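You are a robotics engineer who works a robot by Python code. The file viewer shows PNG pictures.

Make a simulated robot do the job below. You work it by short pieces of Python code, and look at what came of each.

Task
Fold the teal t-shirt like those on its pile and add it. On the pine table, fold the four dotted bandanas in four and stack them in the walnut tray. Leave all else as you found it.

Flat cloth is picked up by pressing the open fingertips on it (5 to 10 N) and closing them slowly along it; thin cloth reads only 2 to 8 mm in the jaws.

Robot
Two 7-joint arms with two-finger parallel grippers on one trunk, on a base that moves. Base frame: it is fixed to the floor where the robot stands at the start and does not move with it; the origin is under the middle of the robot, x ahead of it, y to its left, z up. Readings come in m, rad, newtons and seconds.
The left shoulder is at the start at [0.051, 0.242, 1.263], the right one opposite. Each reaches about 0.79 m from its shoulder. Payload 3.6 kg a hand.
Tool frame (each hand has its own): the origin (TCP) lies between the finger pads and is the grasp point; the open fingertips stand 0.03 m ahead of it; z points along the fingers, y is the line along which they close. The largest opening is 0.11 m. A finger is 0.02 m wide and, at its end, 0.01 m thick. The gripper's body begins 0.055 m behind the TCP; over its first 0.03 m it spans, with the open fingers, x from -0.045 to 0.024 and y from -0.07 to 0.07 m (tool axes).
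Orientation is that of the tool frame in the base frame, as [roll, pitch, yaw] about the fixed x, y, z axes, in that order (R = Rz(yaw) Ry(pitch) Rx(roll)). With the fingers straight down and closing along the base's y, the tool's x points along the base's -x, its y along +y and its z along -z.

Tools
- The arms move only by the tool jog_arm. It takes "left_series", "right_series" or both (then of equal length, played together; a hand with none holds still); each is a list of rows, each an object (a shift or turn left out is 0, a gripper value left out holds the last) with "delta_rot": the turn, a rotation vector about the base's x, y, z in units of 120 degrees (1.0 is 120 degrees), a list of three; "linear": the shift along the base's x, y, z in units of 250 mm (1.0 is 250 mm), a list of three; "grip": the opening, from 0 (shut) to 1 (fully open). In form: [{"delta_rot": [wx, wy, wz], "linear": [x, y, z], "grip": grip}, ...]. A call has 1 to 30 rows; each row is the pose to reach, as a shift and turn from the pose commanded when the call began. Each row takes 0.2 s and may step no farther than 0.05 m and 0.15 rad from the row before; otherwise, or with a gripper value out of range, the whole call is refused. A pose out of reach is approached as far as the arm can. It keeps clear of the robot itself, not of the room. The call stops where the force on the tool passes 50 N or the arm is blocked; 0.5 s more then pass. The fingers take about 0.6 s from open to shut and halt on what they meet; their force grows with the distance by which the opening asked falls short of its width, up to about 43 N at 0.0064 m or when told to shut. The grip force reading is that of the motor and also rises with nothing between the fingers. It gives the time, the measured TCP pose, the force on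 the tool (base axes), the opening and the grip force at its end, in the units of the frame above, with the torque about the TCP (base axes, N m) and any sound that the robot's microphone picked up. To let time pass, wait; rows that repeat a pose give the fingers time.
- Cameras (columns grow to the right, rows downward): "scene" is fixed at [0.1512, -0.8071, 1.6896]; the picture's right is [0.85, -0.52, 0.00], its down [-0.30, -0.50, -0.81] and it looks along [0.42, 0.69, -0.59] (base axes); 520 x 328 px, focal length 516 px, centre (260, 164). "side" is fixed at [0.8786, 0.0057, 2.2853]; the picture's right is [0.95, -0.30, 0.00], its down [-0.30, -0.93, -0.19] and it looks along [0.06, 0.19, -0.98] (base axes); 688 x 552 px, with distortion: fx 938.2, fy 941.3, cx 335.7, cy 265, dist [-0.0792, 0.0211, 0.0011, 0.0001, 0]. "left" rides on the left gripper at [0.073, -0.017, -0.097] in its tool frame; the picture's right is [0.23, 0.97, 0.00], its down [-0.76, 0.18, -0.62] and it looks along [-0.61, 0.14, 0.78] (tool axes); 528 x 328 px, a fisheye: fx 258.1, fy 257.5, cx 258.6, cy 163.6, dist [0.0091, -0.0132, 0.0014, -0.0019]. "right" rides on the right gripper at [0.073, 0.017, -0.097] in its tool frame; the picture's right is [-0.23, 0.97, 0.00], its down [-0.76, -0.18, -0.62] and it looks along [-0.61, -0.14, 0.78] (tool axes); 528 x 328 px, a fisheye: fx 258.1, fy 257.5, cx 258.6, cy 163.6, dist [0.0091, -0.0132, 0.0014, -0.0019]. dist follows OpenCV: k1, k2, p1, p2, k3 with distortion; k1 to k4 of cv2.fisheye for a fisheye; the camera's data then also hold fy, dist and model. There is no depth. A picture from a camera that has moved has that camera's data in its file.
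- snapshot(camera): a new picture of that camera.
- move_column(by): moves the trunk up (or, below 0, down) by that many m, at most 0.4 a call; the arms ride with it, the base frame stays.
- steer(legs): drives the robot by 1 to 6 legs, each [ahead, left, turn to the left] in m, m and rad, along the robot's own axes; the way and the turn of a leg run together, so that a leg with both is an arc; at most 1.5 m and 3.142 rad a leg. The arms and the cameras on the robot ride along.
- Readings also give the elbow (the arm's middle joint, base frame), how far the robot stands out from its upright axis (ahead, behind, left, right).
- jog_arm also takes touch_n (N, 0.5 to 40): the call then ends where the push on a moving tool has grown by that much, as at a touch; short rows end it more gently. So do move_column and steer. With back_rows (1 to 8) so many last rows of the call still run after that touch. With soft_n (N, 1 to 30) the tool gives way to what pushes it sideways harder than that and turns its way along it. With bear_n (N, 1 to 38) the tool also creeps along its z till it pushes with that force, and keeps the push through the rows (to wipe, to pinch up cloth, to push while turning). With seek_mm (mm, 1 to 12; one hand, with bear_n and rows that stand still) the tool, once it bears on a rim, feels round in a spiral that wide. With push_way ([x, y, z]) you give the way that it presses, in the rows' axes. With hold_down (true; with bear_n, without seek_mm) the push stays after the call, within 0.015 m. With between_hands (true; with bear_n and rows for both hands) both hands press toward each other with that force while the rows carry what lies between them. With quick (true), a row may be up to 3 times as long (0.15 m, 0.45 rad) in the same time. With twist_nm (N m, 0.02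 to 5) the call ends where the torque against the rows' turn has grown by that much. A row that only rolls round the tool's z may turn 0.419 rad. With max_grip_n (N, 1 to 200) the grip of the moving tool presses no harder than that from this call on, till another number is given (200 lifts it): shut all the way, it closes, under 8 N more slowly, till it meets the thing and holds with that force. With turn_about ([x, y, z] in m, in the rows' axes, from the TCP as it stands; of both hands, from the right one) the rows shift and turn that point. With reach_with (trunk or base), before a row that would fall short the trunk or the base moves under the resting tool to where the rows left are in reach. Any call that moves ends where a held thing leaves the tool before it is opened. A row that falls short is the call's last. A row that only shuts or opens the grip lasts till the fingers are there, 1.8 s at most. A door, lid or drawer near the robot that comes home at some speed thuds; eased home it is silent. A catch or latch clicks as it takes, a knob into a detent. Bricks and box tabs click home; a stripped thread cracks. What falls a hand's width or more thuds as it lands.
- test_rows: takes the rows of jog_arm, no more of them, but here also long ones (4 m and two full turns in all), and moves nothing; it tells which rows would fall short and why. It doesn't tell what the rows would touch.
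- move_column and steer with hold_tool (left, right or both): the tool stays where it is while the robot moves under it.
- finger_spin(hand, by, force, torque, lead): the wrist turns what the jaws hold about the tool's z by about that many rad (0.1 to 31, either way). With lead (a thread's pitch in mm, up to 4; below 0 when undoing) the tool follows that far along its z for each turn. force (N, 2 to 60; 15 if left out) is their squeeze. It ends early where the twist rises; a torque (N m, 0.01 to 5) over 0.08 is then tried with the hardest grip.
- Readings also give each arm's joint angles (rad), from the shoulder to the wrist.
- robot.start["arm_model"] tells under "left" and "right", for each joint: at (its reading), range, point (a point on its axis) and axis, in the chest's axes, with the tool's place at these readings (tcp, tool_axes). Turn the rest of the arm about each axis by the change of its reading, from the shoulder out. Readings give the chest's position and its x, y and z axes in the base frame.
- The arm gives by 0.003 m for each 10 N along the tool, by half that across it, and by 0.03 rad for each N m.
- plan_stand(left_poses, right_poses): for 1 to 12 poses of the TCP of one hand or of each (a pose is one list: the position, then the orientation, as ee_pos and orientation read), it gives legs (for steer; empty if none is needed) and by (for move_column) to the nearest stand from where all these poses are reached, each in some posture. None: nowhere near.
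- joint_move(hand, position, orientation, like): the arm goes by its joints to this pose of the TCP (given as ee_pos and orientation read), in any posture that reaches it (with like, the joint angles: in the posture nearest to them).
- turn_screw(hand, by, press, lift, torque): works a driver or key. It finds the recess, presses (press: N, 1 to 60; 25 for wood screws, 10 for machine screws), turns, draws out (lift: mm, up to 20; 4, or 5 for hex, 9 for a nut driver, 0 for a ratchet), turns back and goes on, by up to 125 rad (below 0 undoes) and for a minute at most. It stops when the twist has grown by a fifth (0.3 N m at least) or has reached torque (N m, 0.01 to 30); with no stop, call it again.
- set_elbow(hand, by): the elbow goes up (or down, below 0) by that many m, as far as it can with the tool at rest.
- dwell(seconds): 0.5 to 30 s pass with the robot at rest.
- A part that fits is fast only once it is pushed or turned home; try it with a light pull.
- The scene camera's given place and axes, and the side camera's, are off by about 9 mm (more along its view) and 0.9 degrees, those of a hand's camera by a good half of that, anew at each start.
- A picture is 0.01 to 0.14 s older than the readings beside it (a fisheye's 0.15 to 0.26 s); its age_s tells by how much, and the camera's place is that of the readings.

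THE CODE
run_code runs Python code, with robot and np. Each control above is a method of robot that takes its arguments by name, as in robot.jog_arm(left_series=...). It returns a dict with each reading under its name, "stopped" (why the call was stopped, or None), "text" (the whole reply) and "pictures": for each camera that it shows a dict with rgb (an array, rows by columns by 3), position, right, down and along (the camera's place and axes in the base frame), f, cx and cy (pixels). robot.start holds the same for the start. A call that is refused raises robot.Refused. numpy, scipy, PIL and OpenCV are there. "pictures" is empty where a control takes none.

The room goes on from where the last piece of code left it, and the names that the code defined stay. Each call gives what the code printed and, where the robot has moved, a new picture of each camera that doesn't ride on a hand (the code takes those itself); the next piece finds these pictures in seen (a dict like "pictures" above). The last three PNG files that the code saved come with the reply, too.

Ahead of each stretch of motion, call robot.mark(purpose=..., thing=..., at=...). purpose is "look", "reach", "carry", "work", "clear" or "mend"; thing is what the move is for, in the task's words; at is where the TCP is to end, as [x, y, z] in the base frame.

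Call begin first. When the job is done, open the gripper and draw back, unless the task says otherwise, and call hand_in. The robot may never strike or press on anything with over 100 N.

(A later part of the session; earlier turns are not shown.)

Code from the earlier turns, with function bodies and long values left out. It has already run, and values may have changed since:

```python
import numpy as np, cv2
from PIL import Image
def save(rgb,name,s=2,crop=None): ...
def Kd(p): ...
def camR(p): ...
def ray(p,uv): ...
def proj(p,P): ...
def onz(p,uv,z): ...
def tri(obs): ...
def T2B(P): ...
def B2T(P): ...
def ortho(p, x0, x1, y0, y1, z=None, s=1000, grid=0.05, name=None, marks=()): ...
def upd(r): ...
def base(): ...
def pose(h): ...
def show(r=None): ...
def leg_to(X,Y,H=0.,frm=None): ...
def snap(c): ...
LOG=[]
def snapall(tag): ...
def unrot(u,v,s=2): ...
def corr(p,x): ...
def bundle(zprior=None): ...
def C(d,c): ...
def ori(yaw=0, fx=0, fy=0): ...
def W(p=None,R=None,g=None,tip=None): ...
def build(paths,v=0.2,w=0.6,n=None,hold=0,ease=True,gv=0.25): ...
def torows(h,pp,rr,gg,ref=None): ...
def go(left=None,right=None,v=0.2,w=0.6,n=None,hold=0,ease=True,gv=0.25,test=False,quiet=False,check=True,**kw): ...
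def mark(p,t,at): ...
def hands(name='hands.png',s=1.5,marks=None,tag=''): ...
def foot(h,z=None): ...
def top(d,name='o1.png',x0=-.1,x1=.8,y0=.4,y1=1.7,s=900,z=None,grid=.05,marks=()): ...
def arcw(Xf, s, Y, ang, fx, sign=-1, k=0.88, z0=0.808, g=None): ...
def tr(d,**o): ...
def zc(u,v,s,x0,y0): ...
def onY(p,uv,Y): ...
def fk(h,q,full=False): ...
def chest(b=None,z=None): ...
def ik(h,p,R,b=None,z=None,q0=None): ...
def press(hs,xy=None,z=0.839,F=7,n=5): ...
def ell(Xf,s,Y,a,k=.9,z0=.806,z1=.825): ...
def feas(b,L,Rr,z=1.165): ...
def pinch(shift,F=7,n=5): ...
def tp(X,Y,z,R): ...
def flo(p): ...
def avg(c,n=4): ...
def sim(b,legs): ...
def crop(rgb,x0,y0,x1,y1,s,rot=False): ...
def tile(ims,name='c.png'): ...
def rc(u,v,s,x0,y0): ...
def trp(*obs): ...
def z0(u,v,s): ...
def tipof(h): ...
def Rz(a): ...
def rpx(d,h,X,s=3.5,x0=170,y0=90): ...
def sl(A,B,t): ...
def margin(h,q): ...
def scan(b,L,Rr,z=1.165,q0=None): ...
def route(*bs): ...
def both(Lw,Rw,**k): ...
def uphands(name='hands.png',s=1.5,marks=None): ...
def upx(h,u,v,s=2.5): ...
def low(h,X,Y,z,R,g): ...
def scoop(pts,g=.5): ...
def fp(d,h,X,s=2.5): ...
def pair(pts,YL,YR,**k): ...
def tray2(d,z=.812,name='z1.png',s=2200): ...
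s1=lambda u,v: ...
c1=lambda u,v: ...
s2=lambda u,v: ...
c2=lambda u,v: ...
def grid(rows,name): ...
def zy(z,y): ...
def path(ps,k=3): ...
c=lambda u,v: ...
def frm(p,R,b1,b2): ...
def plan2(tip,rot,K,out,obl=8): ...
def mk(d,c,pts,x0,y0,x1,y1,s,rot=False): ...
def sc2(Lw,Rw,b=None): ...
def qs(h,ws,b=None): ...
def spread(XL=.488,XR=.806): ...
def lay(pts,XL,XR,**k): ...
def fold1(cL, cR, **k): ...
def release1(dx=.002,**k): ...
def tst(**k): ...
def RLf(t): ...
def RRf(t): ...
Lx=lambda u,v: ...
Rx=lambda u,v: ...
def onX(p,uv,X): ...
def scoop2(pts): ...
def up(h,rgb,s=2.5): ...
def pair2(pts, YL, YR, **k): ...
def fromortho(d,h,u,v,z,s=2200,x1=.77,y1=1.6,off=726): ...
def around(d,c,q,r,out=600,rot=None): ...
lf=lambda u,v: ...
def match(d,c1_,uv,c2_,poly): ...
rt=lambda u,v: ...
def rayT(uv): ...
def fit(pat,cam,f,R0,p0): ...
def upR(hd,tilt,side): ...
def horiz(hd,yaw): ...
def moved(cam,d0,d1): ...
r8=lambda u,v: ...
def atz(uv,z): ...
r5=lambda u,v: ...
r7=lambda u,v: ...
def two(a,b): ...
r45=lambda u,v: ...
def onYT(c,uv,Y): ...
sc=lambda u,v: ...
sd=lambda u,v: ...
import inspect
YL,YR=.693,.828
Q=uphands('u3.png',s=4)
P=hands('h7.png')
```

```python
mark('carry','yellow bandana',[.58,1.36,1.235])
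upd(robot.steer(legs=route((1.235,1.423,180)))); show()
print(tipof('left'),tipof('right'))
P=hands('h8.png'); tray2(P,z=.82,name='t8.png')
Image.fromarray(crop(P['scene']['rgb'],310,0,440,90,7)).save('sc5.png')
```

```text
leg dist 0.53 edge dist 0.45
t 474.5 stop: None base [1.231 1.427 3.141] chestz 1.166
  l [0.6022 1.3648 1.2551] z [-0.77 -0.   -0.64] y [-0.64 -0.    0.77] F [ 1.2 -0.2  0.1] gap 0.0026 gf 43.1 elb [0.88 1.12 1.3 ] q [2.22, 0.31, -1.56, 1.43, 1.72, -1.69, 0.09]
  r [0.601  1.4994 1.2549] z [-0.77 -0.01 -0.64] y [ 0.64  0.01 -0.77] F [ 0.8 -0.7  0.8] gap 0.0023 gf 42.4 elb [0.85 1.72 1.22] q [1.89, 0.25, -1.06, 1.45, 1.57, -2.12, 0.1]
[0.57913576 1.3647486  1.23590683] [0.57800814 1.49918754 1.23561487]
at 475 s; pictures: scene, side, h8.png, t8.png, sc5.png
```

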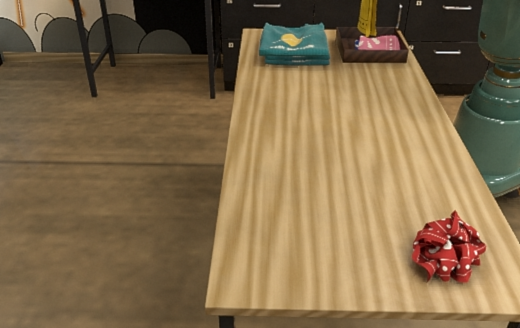

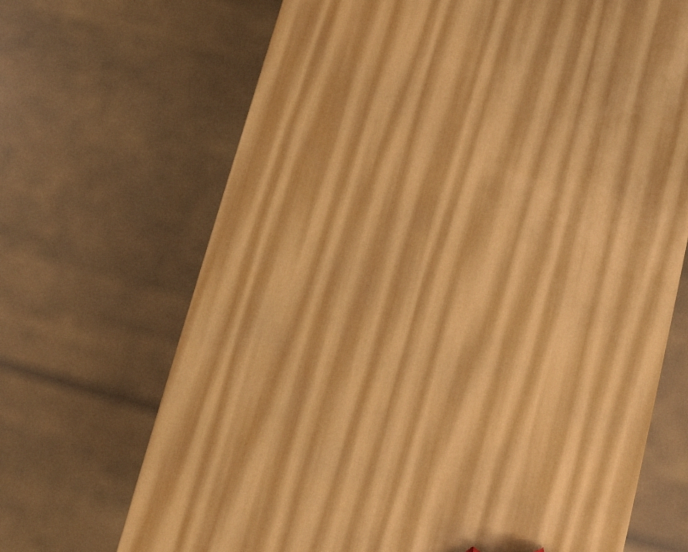

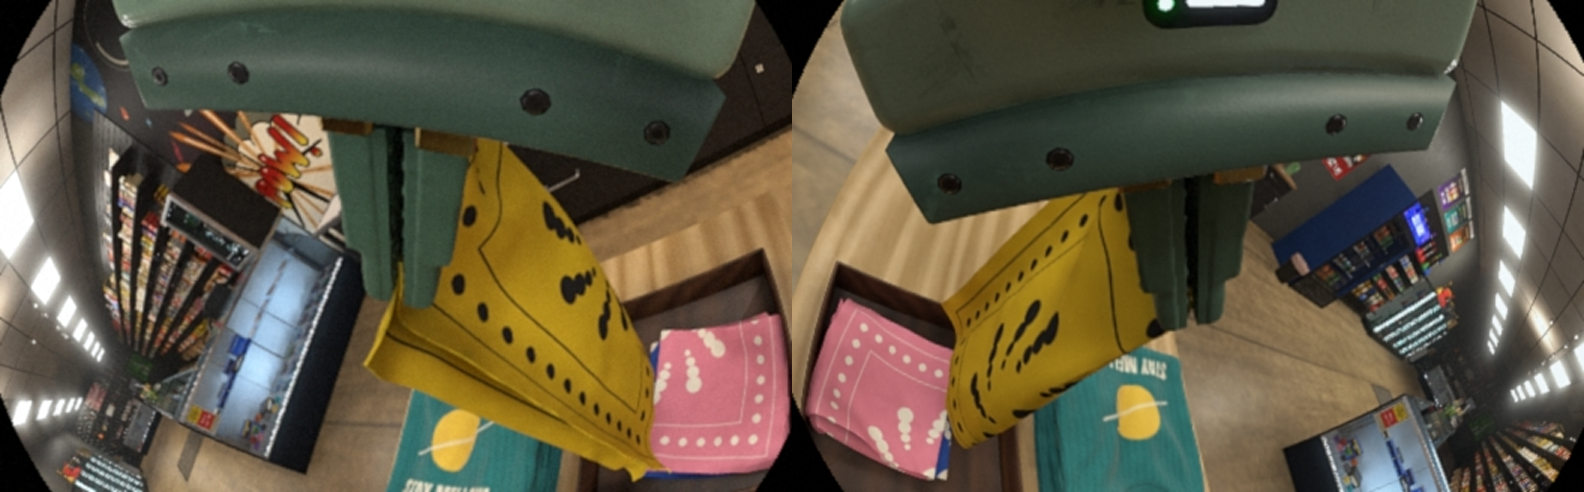

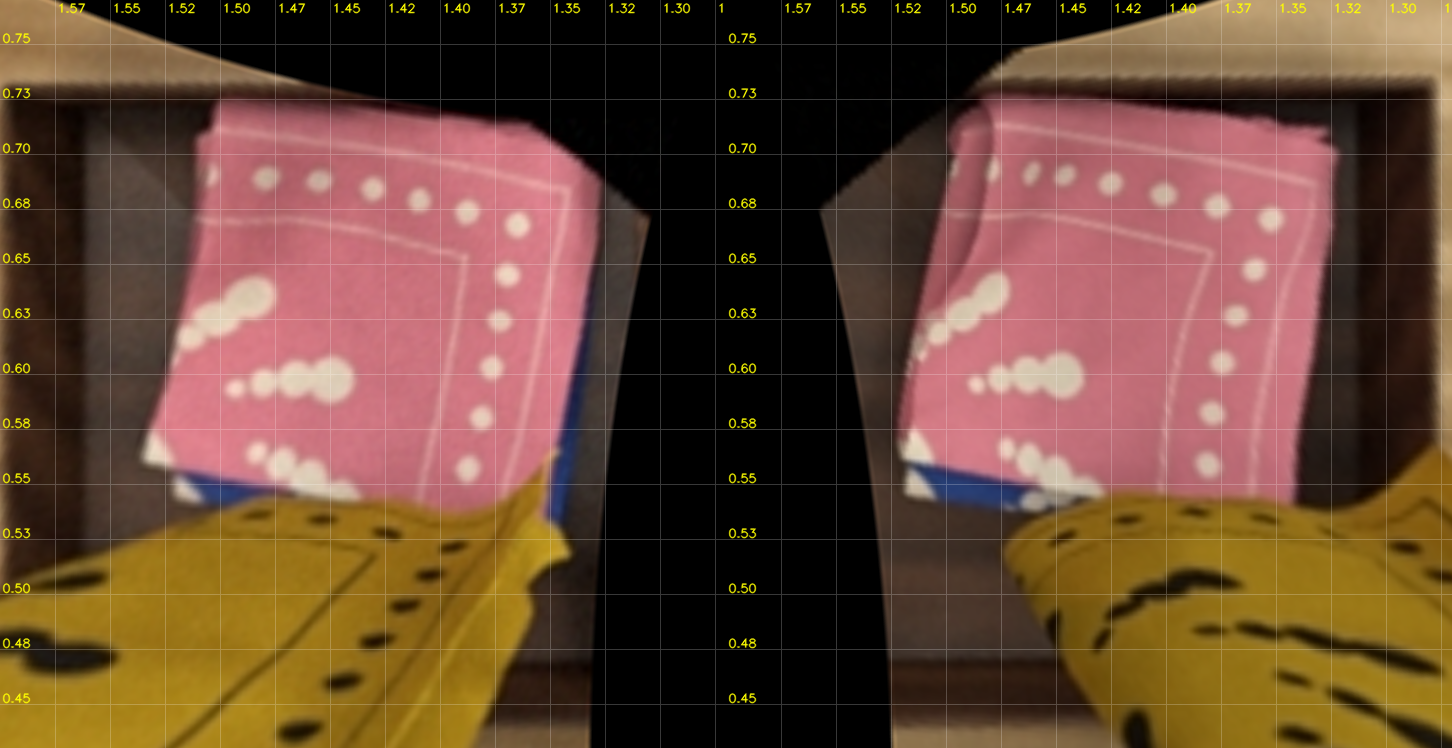

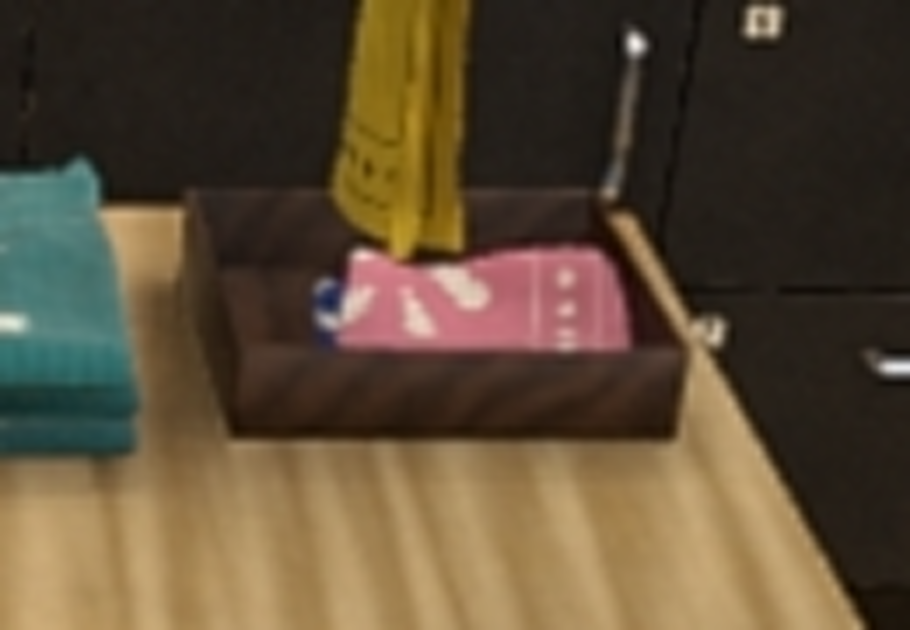

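```python
a=crop(P['left']['rgb'],380,230,480,328,7,True); b=crop(P['right']['rgb'],70,180,190,310,5,True)
tile([a,b],'zz41.png')
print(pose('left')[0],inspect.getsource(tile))
```

```text
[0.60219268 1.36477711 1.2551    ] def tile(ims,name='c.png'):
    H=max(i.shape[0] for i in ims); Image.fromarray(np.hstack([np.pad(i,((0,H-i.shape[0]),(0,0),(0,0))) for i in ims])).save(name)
at 475 s; pictures: zz41.png
```

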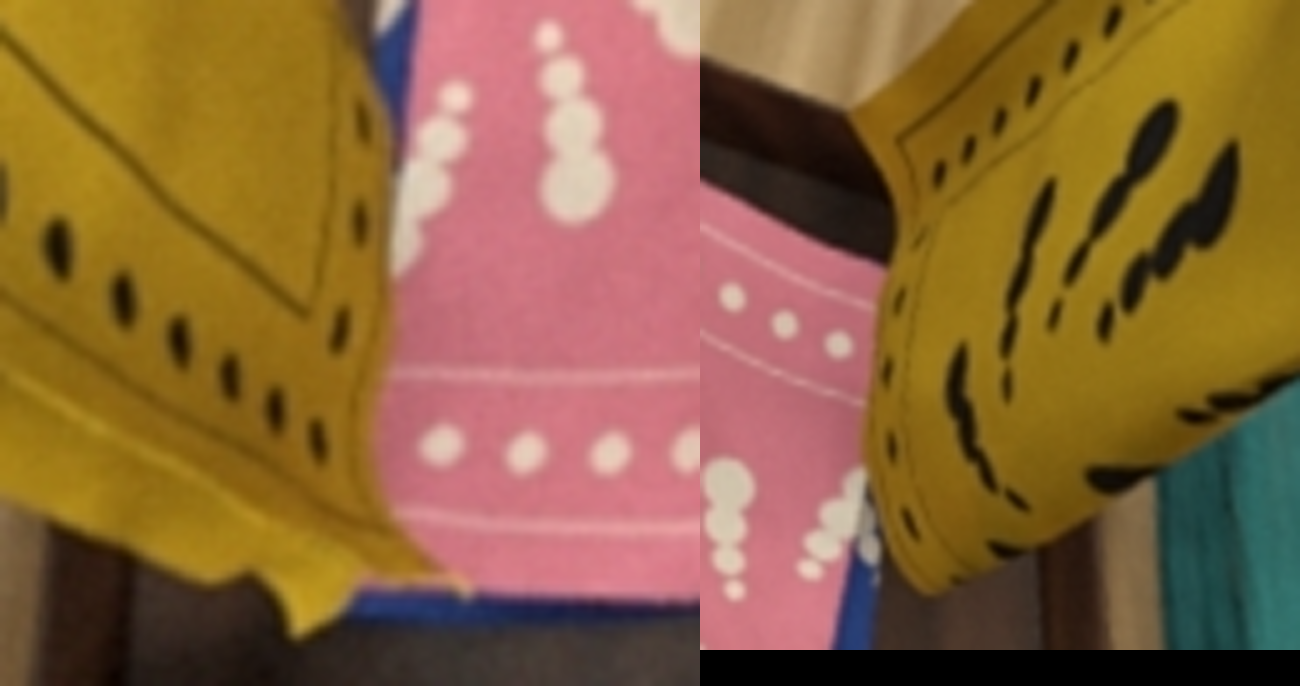

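```python
tr(P,left=rc(468,590,7,380,230),right=rc(845-700,110,5,70,180),scene=zc(463,250,7,310,0))
tr(P,left=rc(298,636,7,380,230),scene=zc(405,258,7,310,0))
tr(P,right=rc(930-700,595,5,70,180),scene=zc(338,215,7,310,0))
for (u1,v1,u2,v2) in[(330,380,1062,377),(247,298,992,290),(467,256,1213,252),(517,225,1271,219),(266,177,993,170),(468,468,1208,464),(310,478,1058,473),(152,450,915,446)]:
    tr(P,left=fromortho(P,'left',u1,v1,.82),right=fromortho(P,'right',u2,v2,.82))
```

```text
[0.593 1.333 0.911] [array([-3.3, -1.6]), array([ 0.9, -0.3]), array([-1.5, -0.8])]
[0.557 1.329 0.908] [array([-5. , -1.3]), array([-1.8, -0.9])]
[0.544 1.484 0.876] [array([3.9, 1.5]), array([-1.5, -0.6])]
[0.599 1.448 0.825] [array([-0.3,  0.1]), array([-0.4, -0.1])]
[0.638 1.482 0.834] [array([-0.9,  0.3]), array([-1. , -0.2])]
[0.656 1.385 0.835] [array([-0.5,  0.1]), array([-0.5, -0.2])]
[0.67  1.362 0.841] [array([-0.8,  0.2]), array([-0.7, -0.3])]
[0.691 1.479 0.821] [array([-0.8,  0.3]), array([-0.8, -0.3])]
[0.561 1.385 0.831] [array([-0.5,  0.1]), array([-0.4, -0.1])]
[0.558 1.453 0.836] [array([-0.6,  0.1]), array([-0.6, -0.1])]
[0.573 1.517 0.847] [array([-0.5,  0.1]), array([-0.5, -0.1])]
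at 475 s; pictures: none, as the robot has not moved
```

```python
YL,YR=1.369,1.508
mark('carry','yellow bandana',[.562,YL,1.09])
pair2([(.65,1.232,50,.008,.003),(.69,1.205,50,.014,.006),(.70,1.18,50,.016,.007),(.68,1.161,50,.016,.007),(.622,1.136,47,.012,.005),(.562,1.091,43,.008,.002)],YL,YR,v=.09)
P=hands('h9.png'); tray2(P,z=.835,name='t9.png')
Image.fromarray(crop(P['scene']['rgb'],310,0,440,90,7)).save('sc6.png')
```

```text
t 479.8 stop: None base [1.231 1.427 3.141] chestz 1.165
  l [0.5784 1.3693 1.1113] z [-0.68 -0.   -0.73] y [-0.73 -0.    0.68] F [0.8 0.  0.3] gap 0.0026 gf 42.5 elb [0.86 1.12 1.23] q [1.99, 0.31, -1.64, 1.45, 1.56, -1.55, 0.1]
  r [0.5868 1.5086 1.1143] z [-0.68  0.   -0.73] y [ 0.73  0.   -0.68] F [ 0.9 -0.6  0.8] gap 0.0023 gf 42.4 elb [0.85 1.74 1.15] q [1.66, 0.32, -1.15, 1.53, 1.43, -1.96, 0.1]
at 480 s; pictures: scene, side, h9.png, t9.png, sc6.png
```

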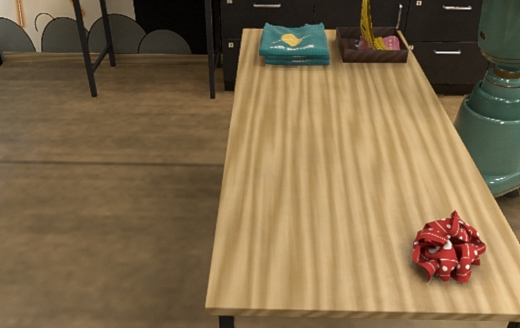

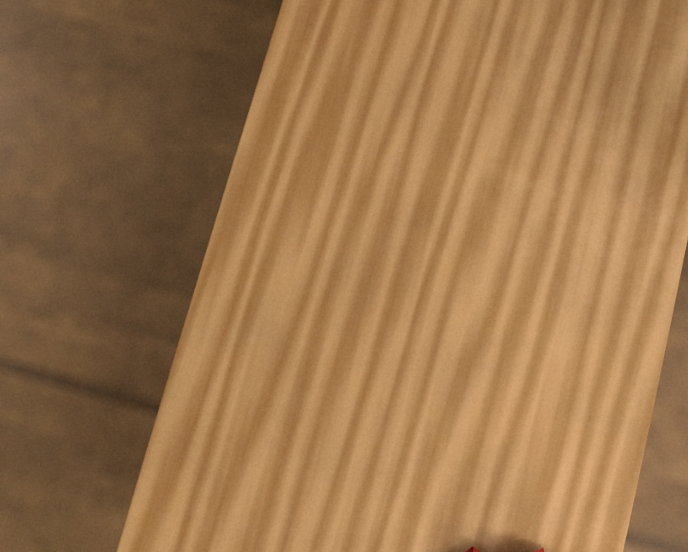

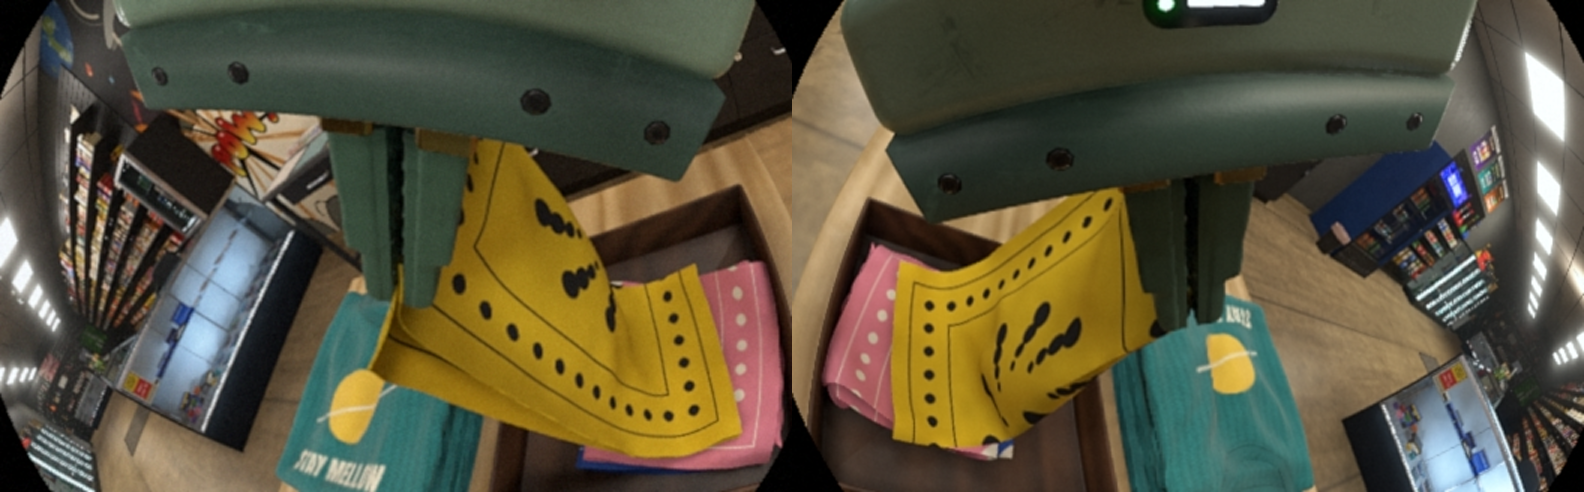

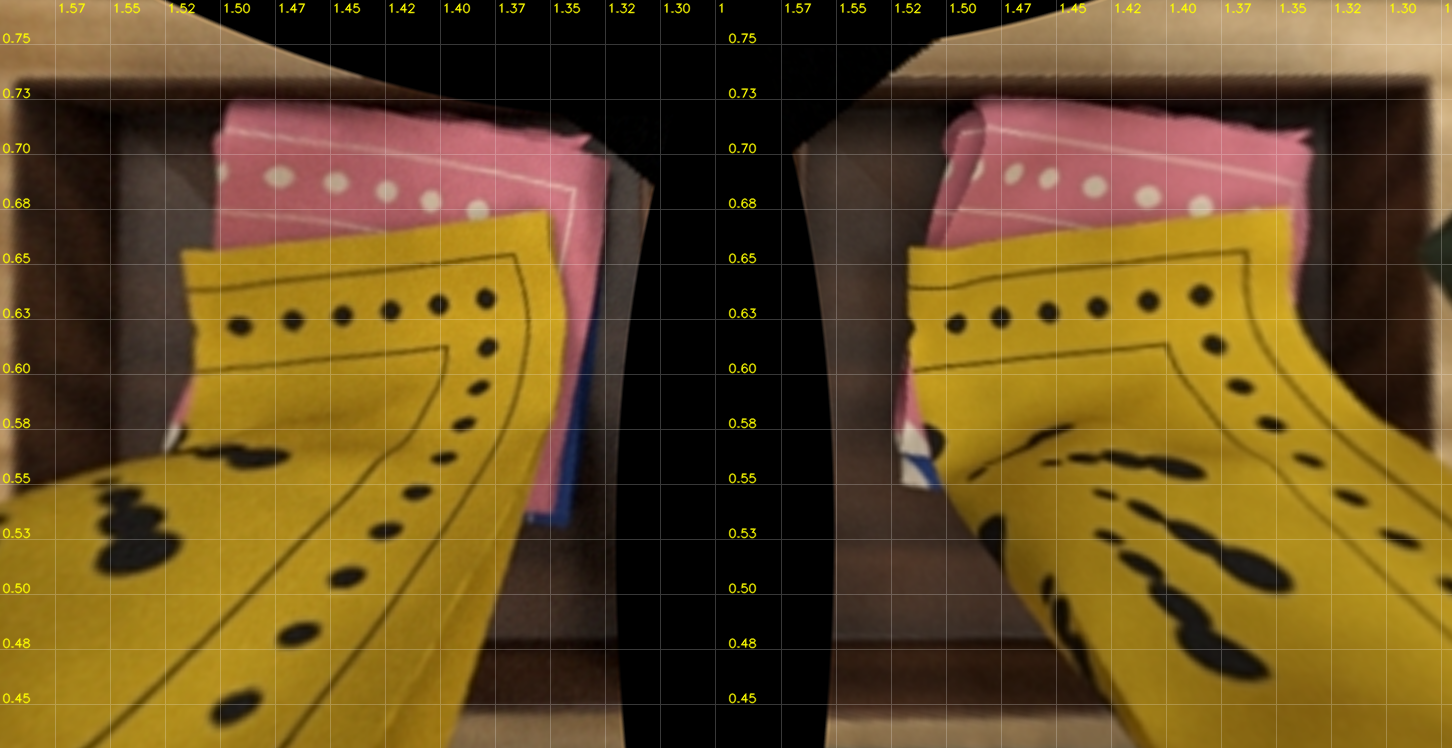

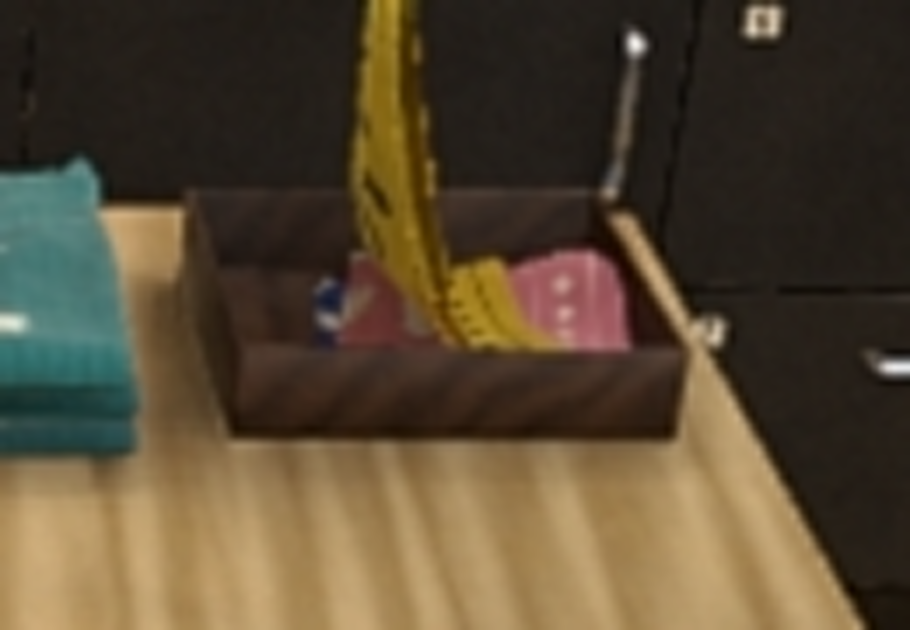

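```python
def pair3(pts,sep=.139,**k):
    # pts: x,Yc,z,tilt,theta(deg, cw),dz[,g]
    Lw=[];Rw=[]
    for q in pts:
        x,Y,z,t,th,dz=q[:6]; g=q[6] if len(q)>6 else None
        d=Rz(-th)@np.array([0,sep/2,0])+[0,0,dz/2]; c=np.array([x,Y,z])
        Lw.append(W(tip=c-d,R=Rz(-th)@RLf(t),g=g)); Rw.append(W(tip=c+d,R=Rz(-th)@RRf(t),g=g))
    return both(Lw,Rw,**k)
pts=[(.63,1.436,1.16,46,8,.003),(.695,1.432,1.205,50,14,.002),(.722,1.428,1.2,50,17,.002),(.724,1.428,1.178,50,17,.002),(.708,1.43,1.159,50,17,.002),(.663,1.436,1.132,47,15,.001),(.607,1.442,1.09,43,11,0)]
pair3(pts,test=True)
mark('mend','yellow bandana',[.594,1.374,1.09])
pair3(pts,v=.09)
P=hands('h10.png'); tray2(P,z=.835,name='t10.png')
Image.fromarray(crop(P['scene']['rgb'],310,0,440,90,7)).save('sc7.png')
```

```text
11 rows: every row is in reach
t 485.9 stop: None base [1.231 1.427 3.141] chestz 1.1658
  l [0.614  1.3693 1.1125] z [-0.67  0.13 -0.73] y [-0.72  0.14  0.68] F [ 1.  -0.1  0.2] gap 0.0026 gf 42.6 elb [0.87 1.08 1.23] q [1.97, 0.43, -1.59, 1.66, 1.55, -1.49, -0.02]
  r [0.64  1.506 1.112] z [-0.67  0.13 -0.73] y [ 0.71 -0.14 -0.69] F [ 1.  -0.7  0.4] gap 0.0023 gf 43.0 elb [0.85 1.75 1.17] q [1.75, 0.34, -1.3, 1.72, 1.63, -2.22, 0.61]
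at 486 s; pictures: scene, side, h10.png, t10.png, sc7.png
```

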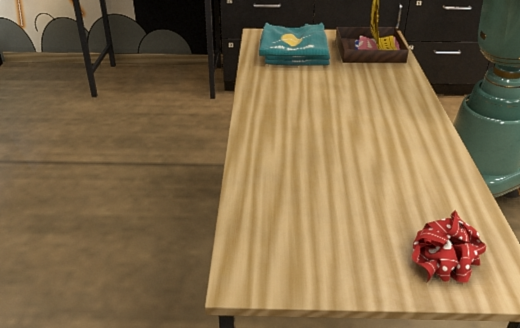

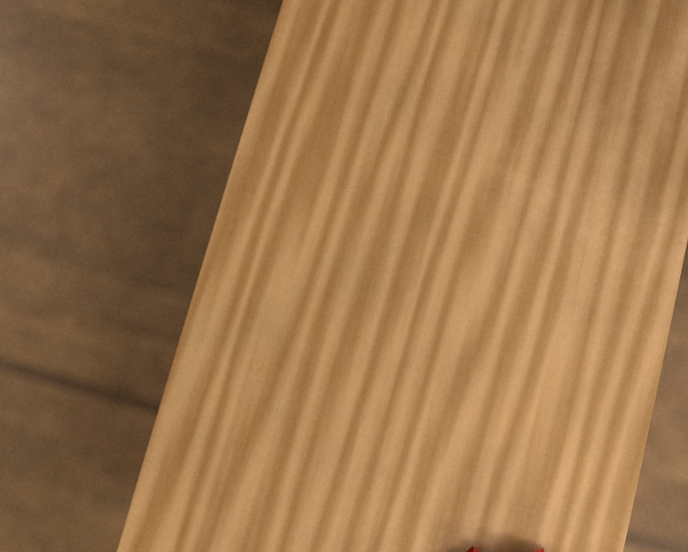

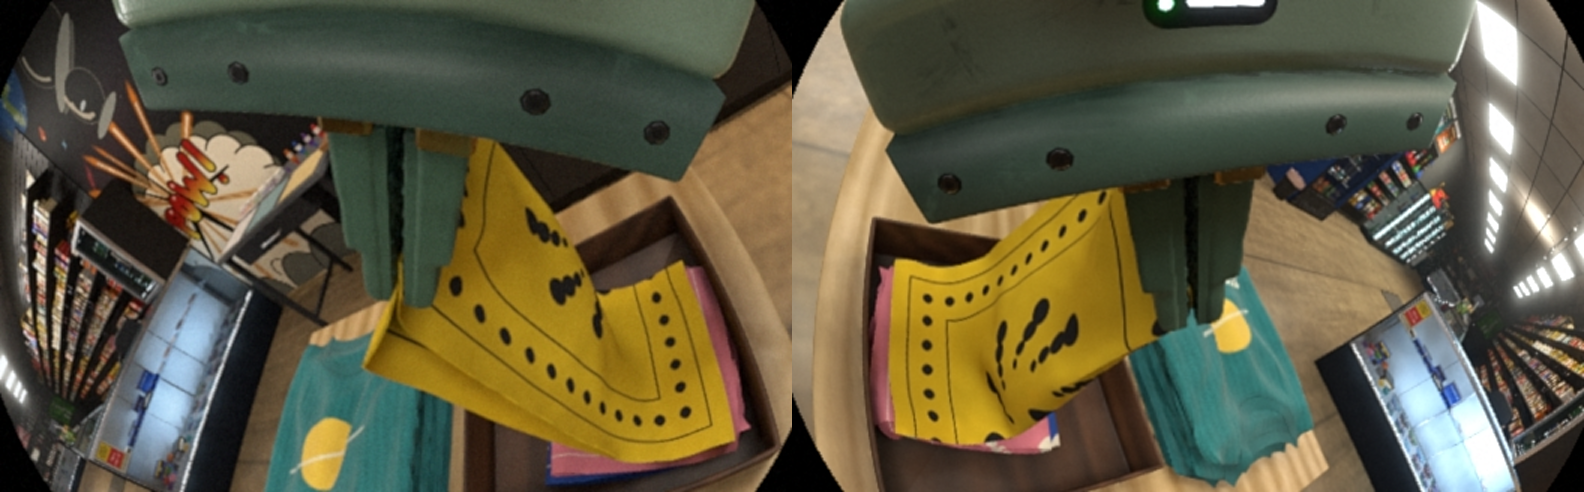

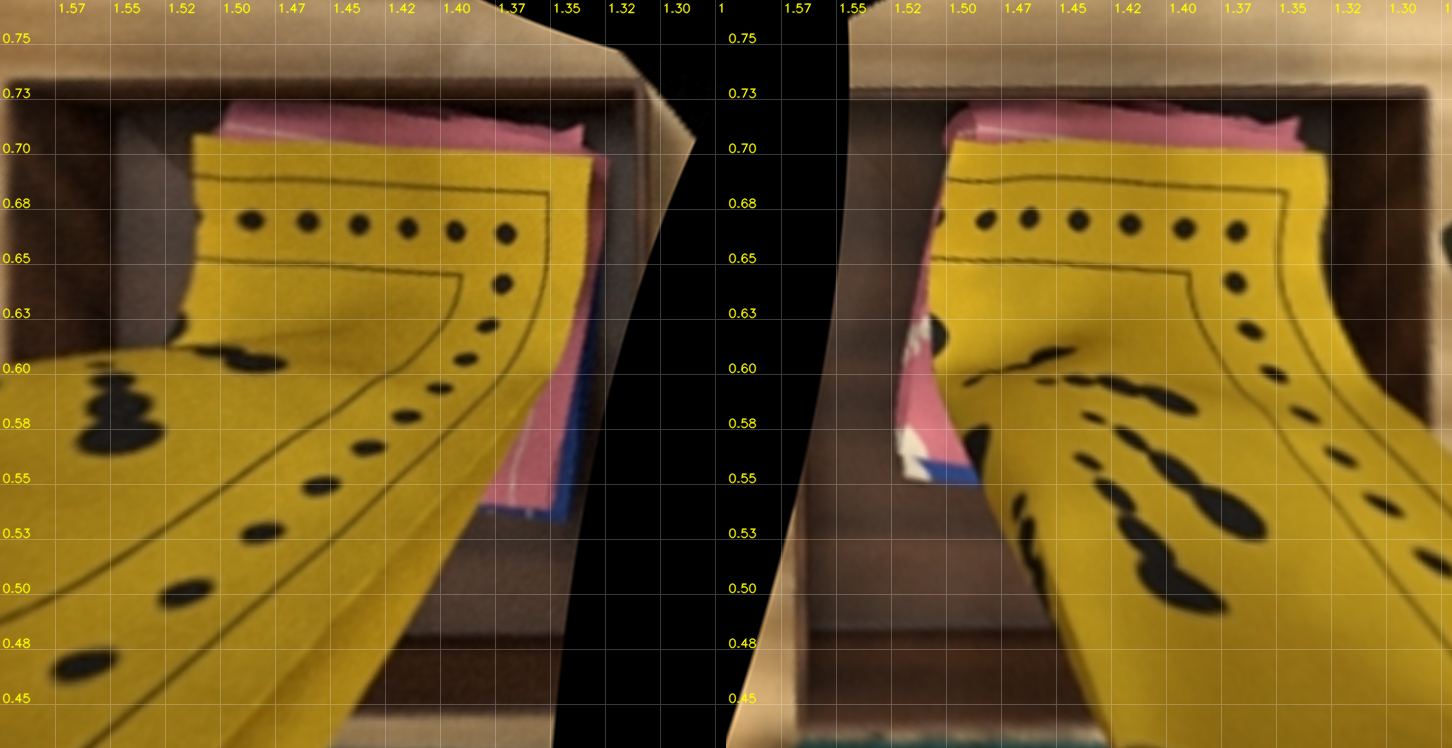

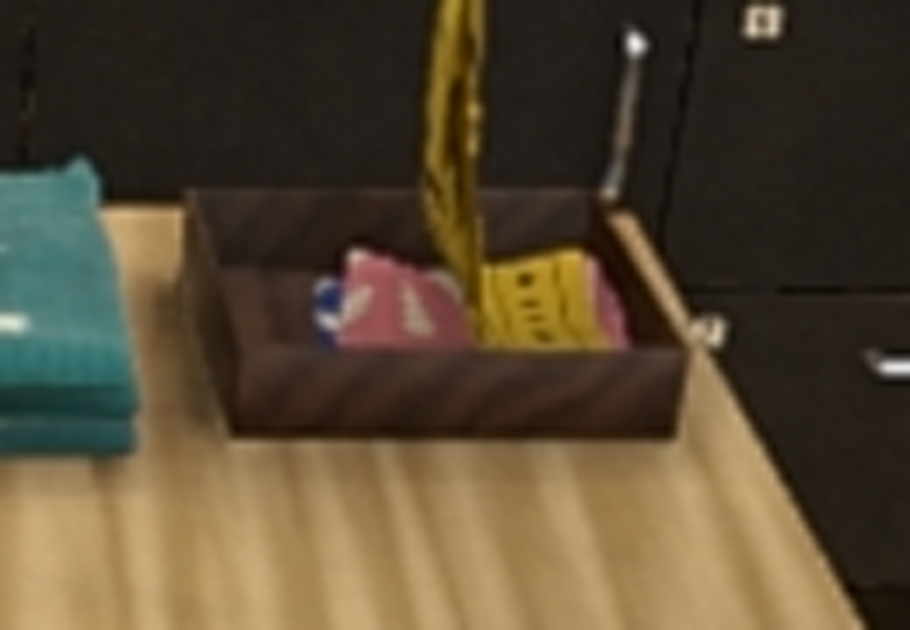

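```python
pts=[(.55,1.441,1.04,41,7,0),(.508,1.439,.997,39,4,0),(.494,1.437,.98,37,3,0)]
pts2=[(.53,1.433,.983,40,3,0),(.599,1.428,.951,44,3,0),(.649,1.424,.906,45,3,0),(.665,1.422,.884,45,3,0)]
pair3(pts+pts2,test=True)
mark('work','yellow bandana',[.66,1.352,.884])
pair3(pts,v=.1,quiet=True)
Q=hands('h11.png')
pair3(pts2,v=.1)
P=hands('h12.png'); tray2(P,z=.845,name='t12.png')
Image.fromarray(crop(P['scene']['rgb'],310,0,440,90,7)).save('sc8.png')
```

```text
11 rows: every row is in reach
t 491.4 stop: None base [1.231 1.427 3.141] chestz 1.1655
  l [0.6827 1.3517 0.9055] z [-0.7   0.04 -0.71] y [-0.71  0.04  0.71] F [ 0.9 -0.1  0.6] gap 0.0026 gf 43.1 elb [0.87 1.07 1.12] q [1.63, 0.47, -1.84, 1.93, 1.0, -1.54, 0.56]
  r [0.6906 1.4902 0.9053] z [-0.7   0.03 -0.71] y [ 0.71 -0.04 -0.7 ] F [ 0.5 -0.9  0.4] gap 0.0023 gf 43.2 elb [0.88 1.77 1.03] q [1.27, 0.41, -1.44, 1.91, 0.99, -1.92, 0.53]
at 491 s; pictures: scene, side, h12.png, t12.png, sc8.png
```

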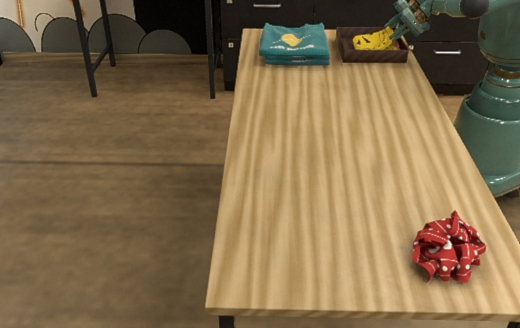

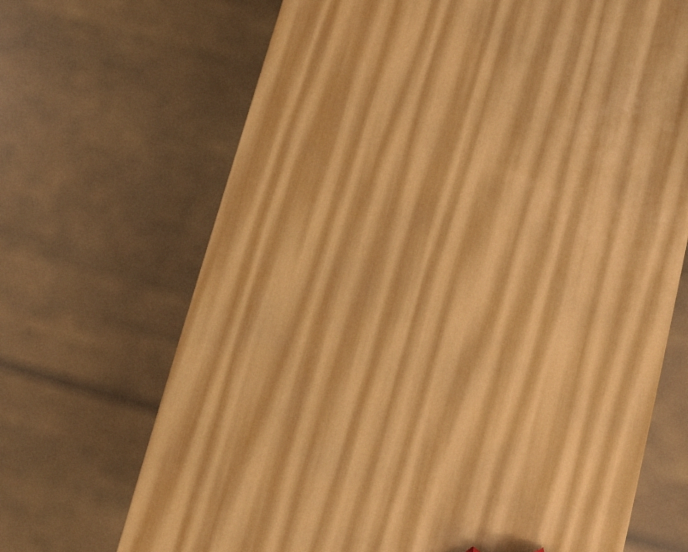

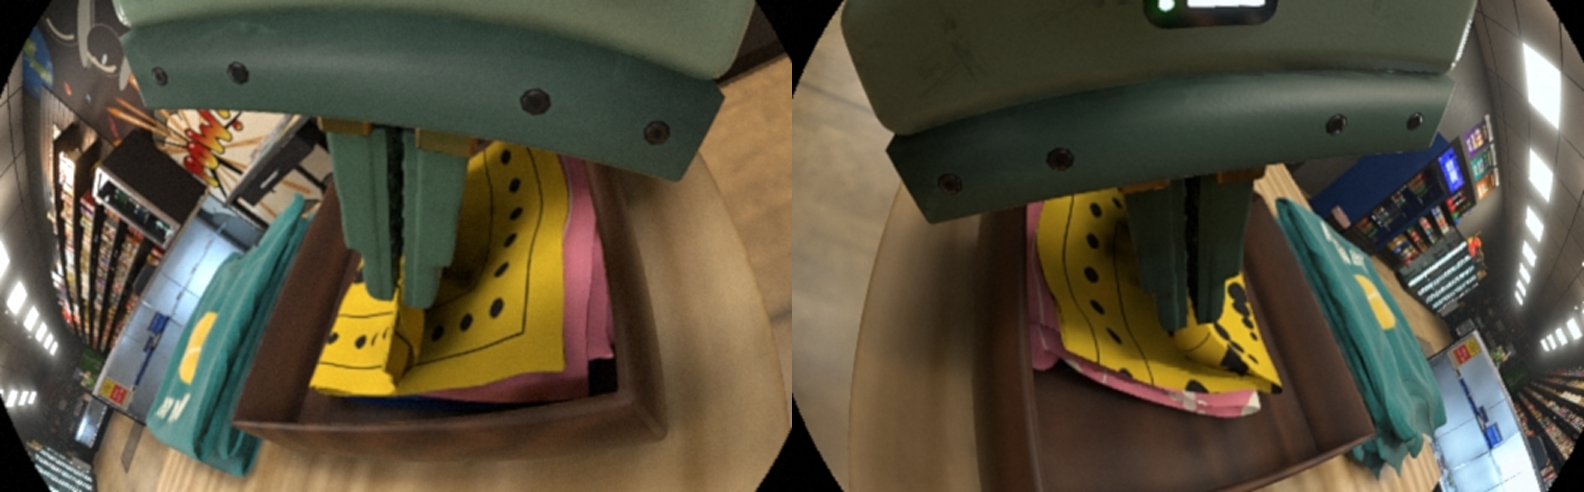

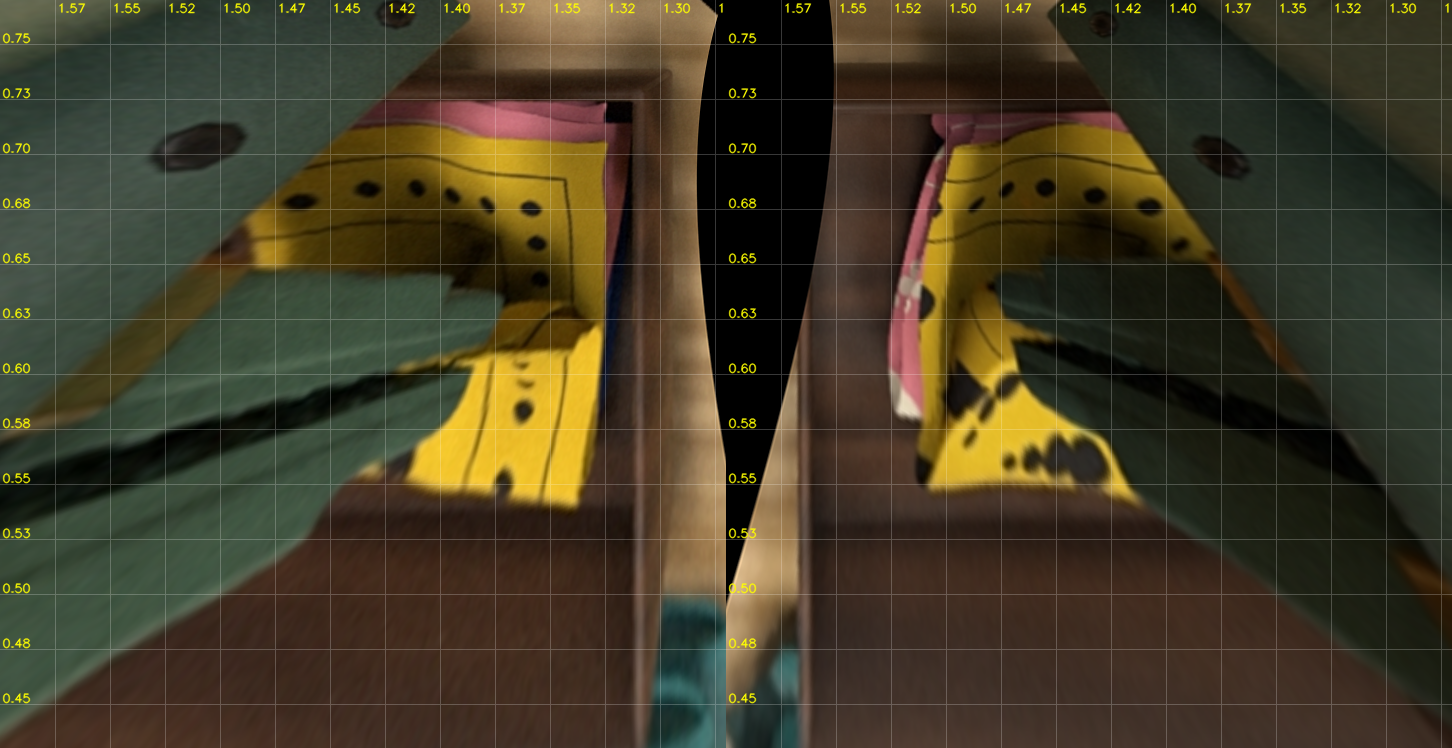

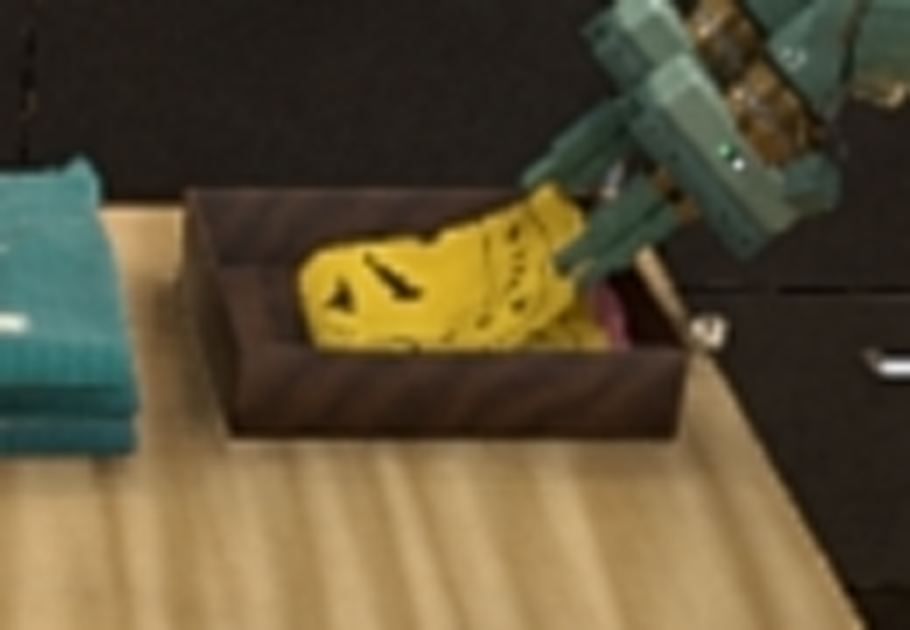

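```python
pts=[(.677,1.427,.868,45,3,0,0),(.675,1.427,.872,45,3,0,.13),(.70,1.426,.897,45,3,0,.13),(.72,1.425,.93,40,2,0,.2),(.68,1.425,1.015,20,0,0,.45)]
pair3(pts,test=True)
mark('clear','yellow bandana',[.68,1.355,1.015])
pair3(pts,v=.09,gv=.08,w=.45)
P=hands('h13.png'); tray2(P,z=.85,name='t13.png')
Image.fromarray(crop(P['scene']['rgb'],310,0,440,90,7)).save('sc9.png')
```

```text
7 rows: every row is in reach
t 494.8 stop: None base [1.231 1.427 3.141] chestz 1.1658
  l [0.6908 1.3557 1.0439] z [-0.34  0.   -0.94] y [-0.94  0.    0.34] F [0.8 0.  0.4] gap 0.0508 gf 0.1 elb [0.86 1.09 1.21] q [1.92, 0.42, -1.6, 1.72, 1.96, -1.8, 0.29]
  r [0.6901 1.4948 1.0442] z [-0.34 -0.   -0.94] y [ 0.94 -0.   -0.34] F [ 0.6 -0.4  0.5] gap 0.0502 gf 0.1 elb [0.85 1.75 1.13] q [1.59, 0.35, -1.19, 1.71, 1.95, -2.27, 0.48]
at 495 s; pictures: scene, side, h13.png, t13.png, sc9.png
```

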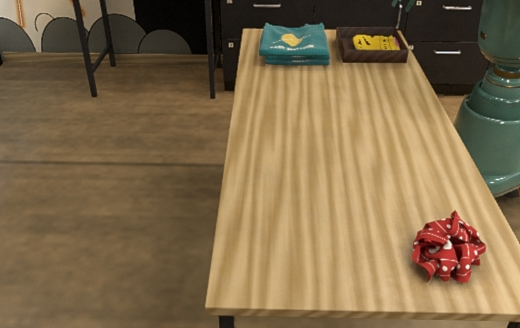

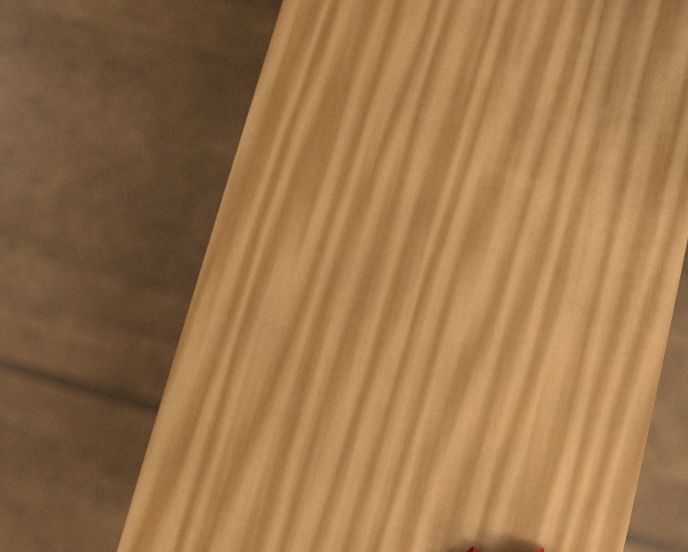

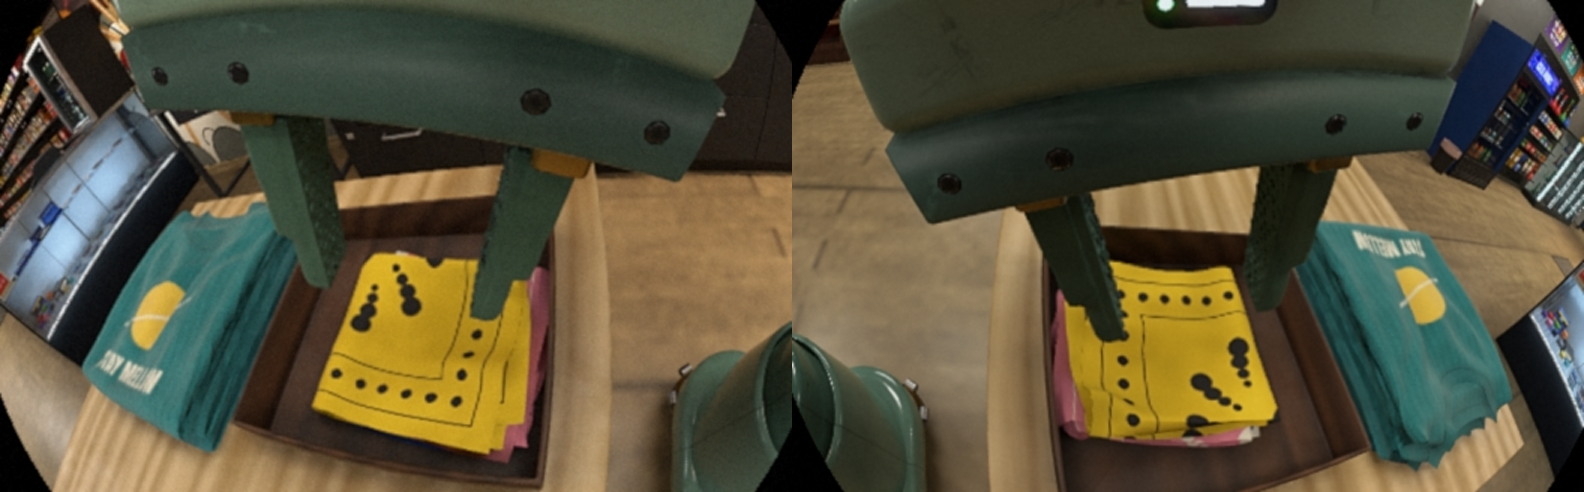

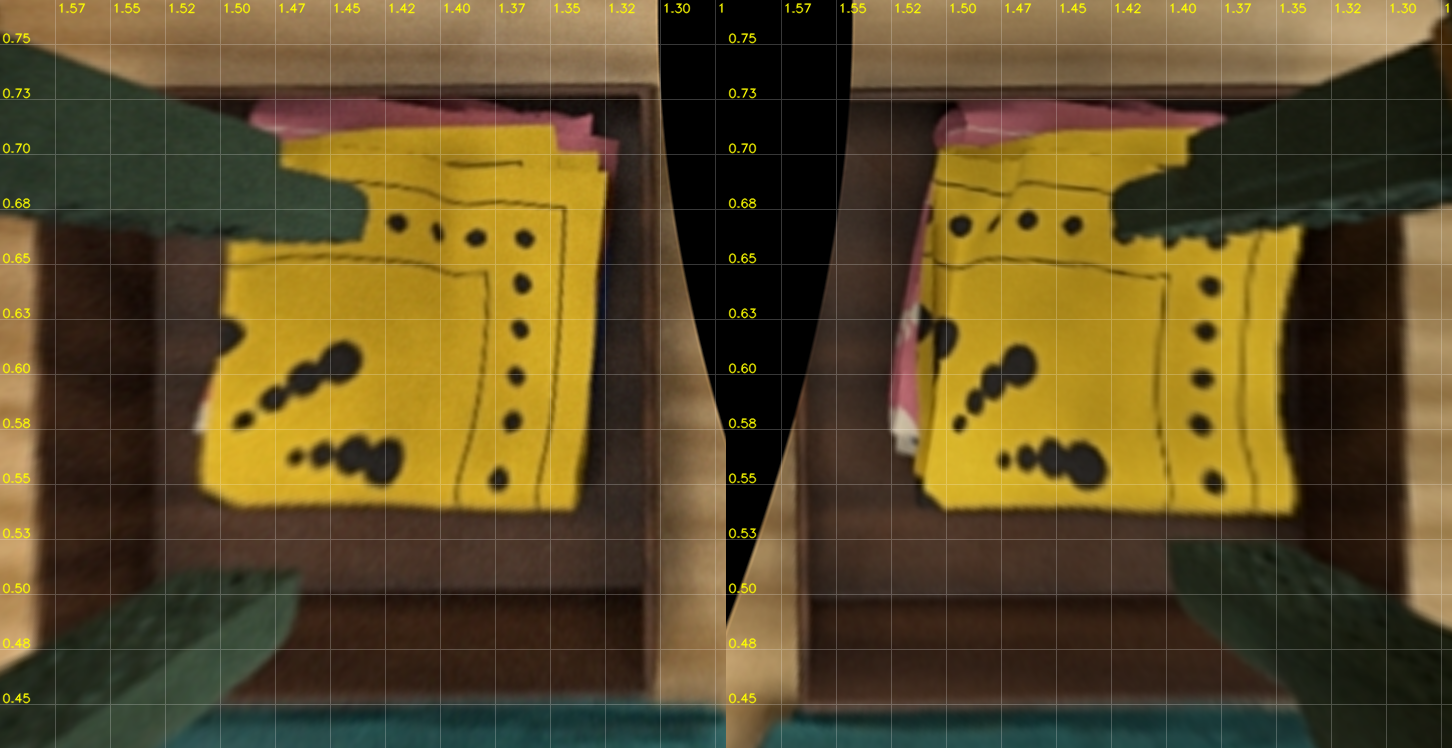

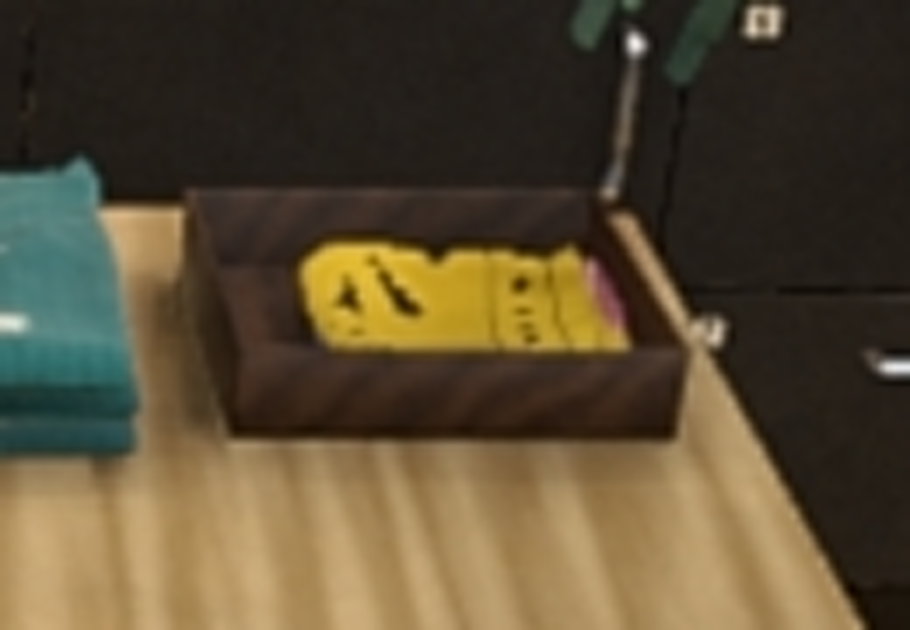

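```python
S=avg('scene',8)
im=S['rgb'] if isinstance(S,dict) else S
Image.fromarray(crop(im,400,200,500,295,11)).save('r1.png')
print(len(LOG))
```

```text
119
at 495 s; pictures: r1.png
```

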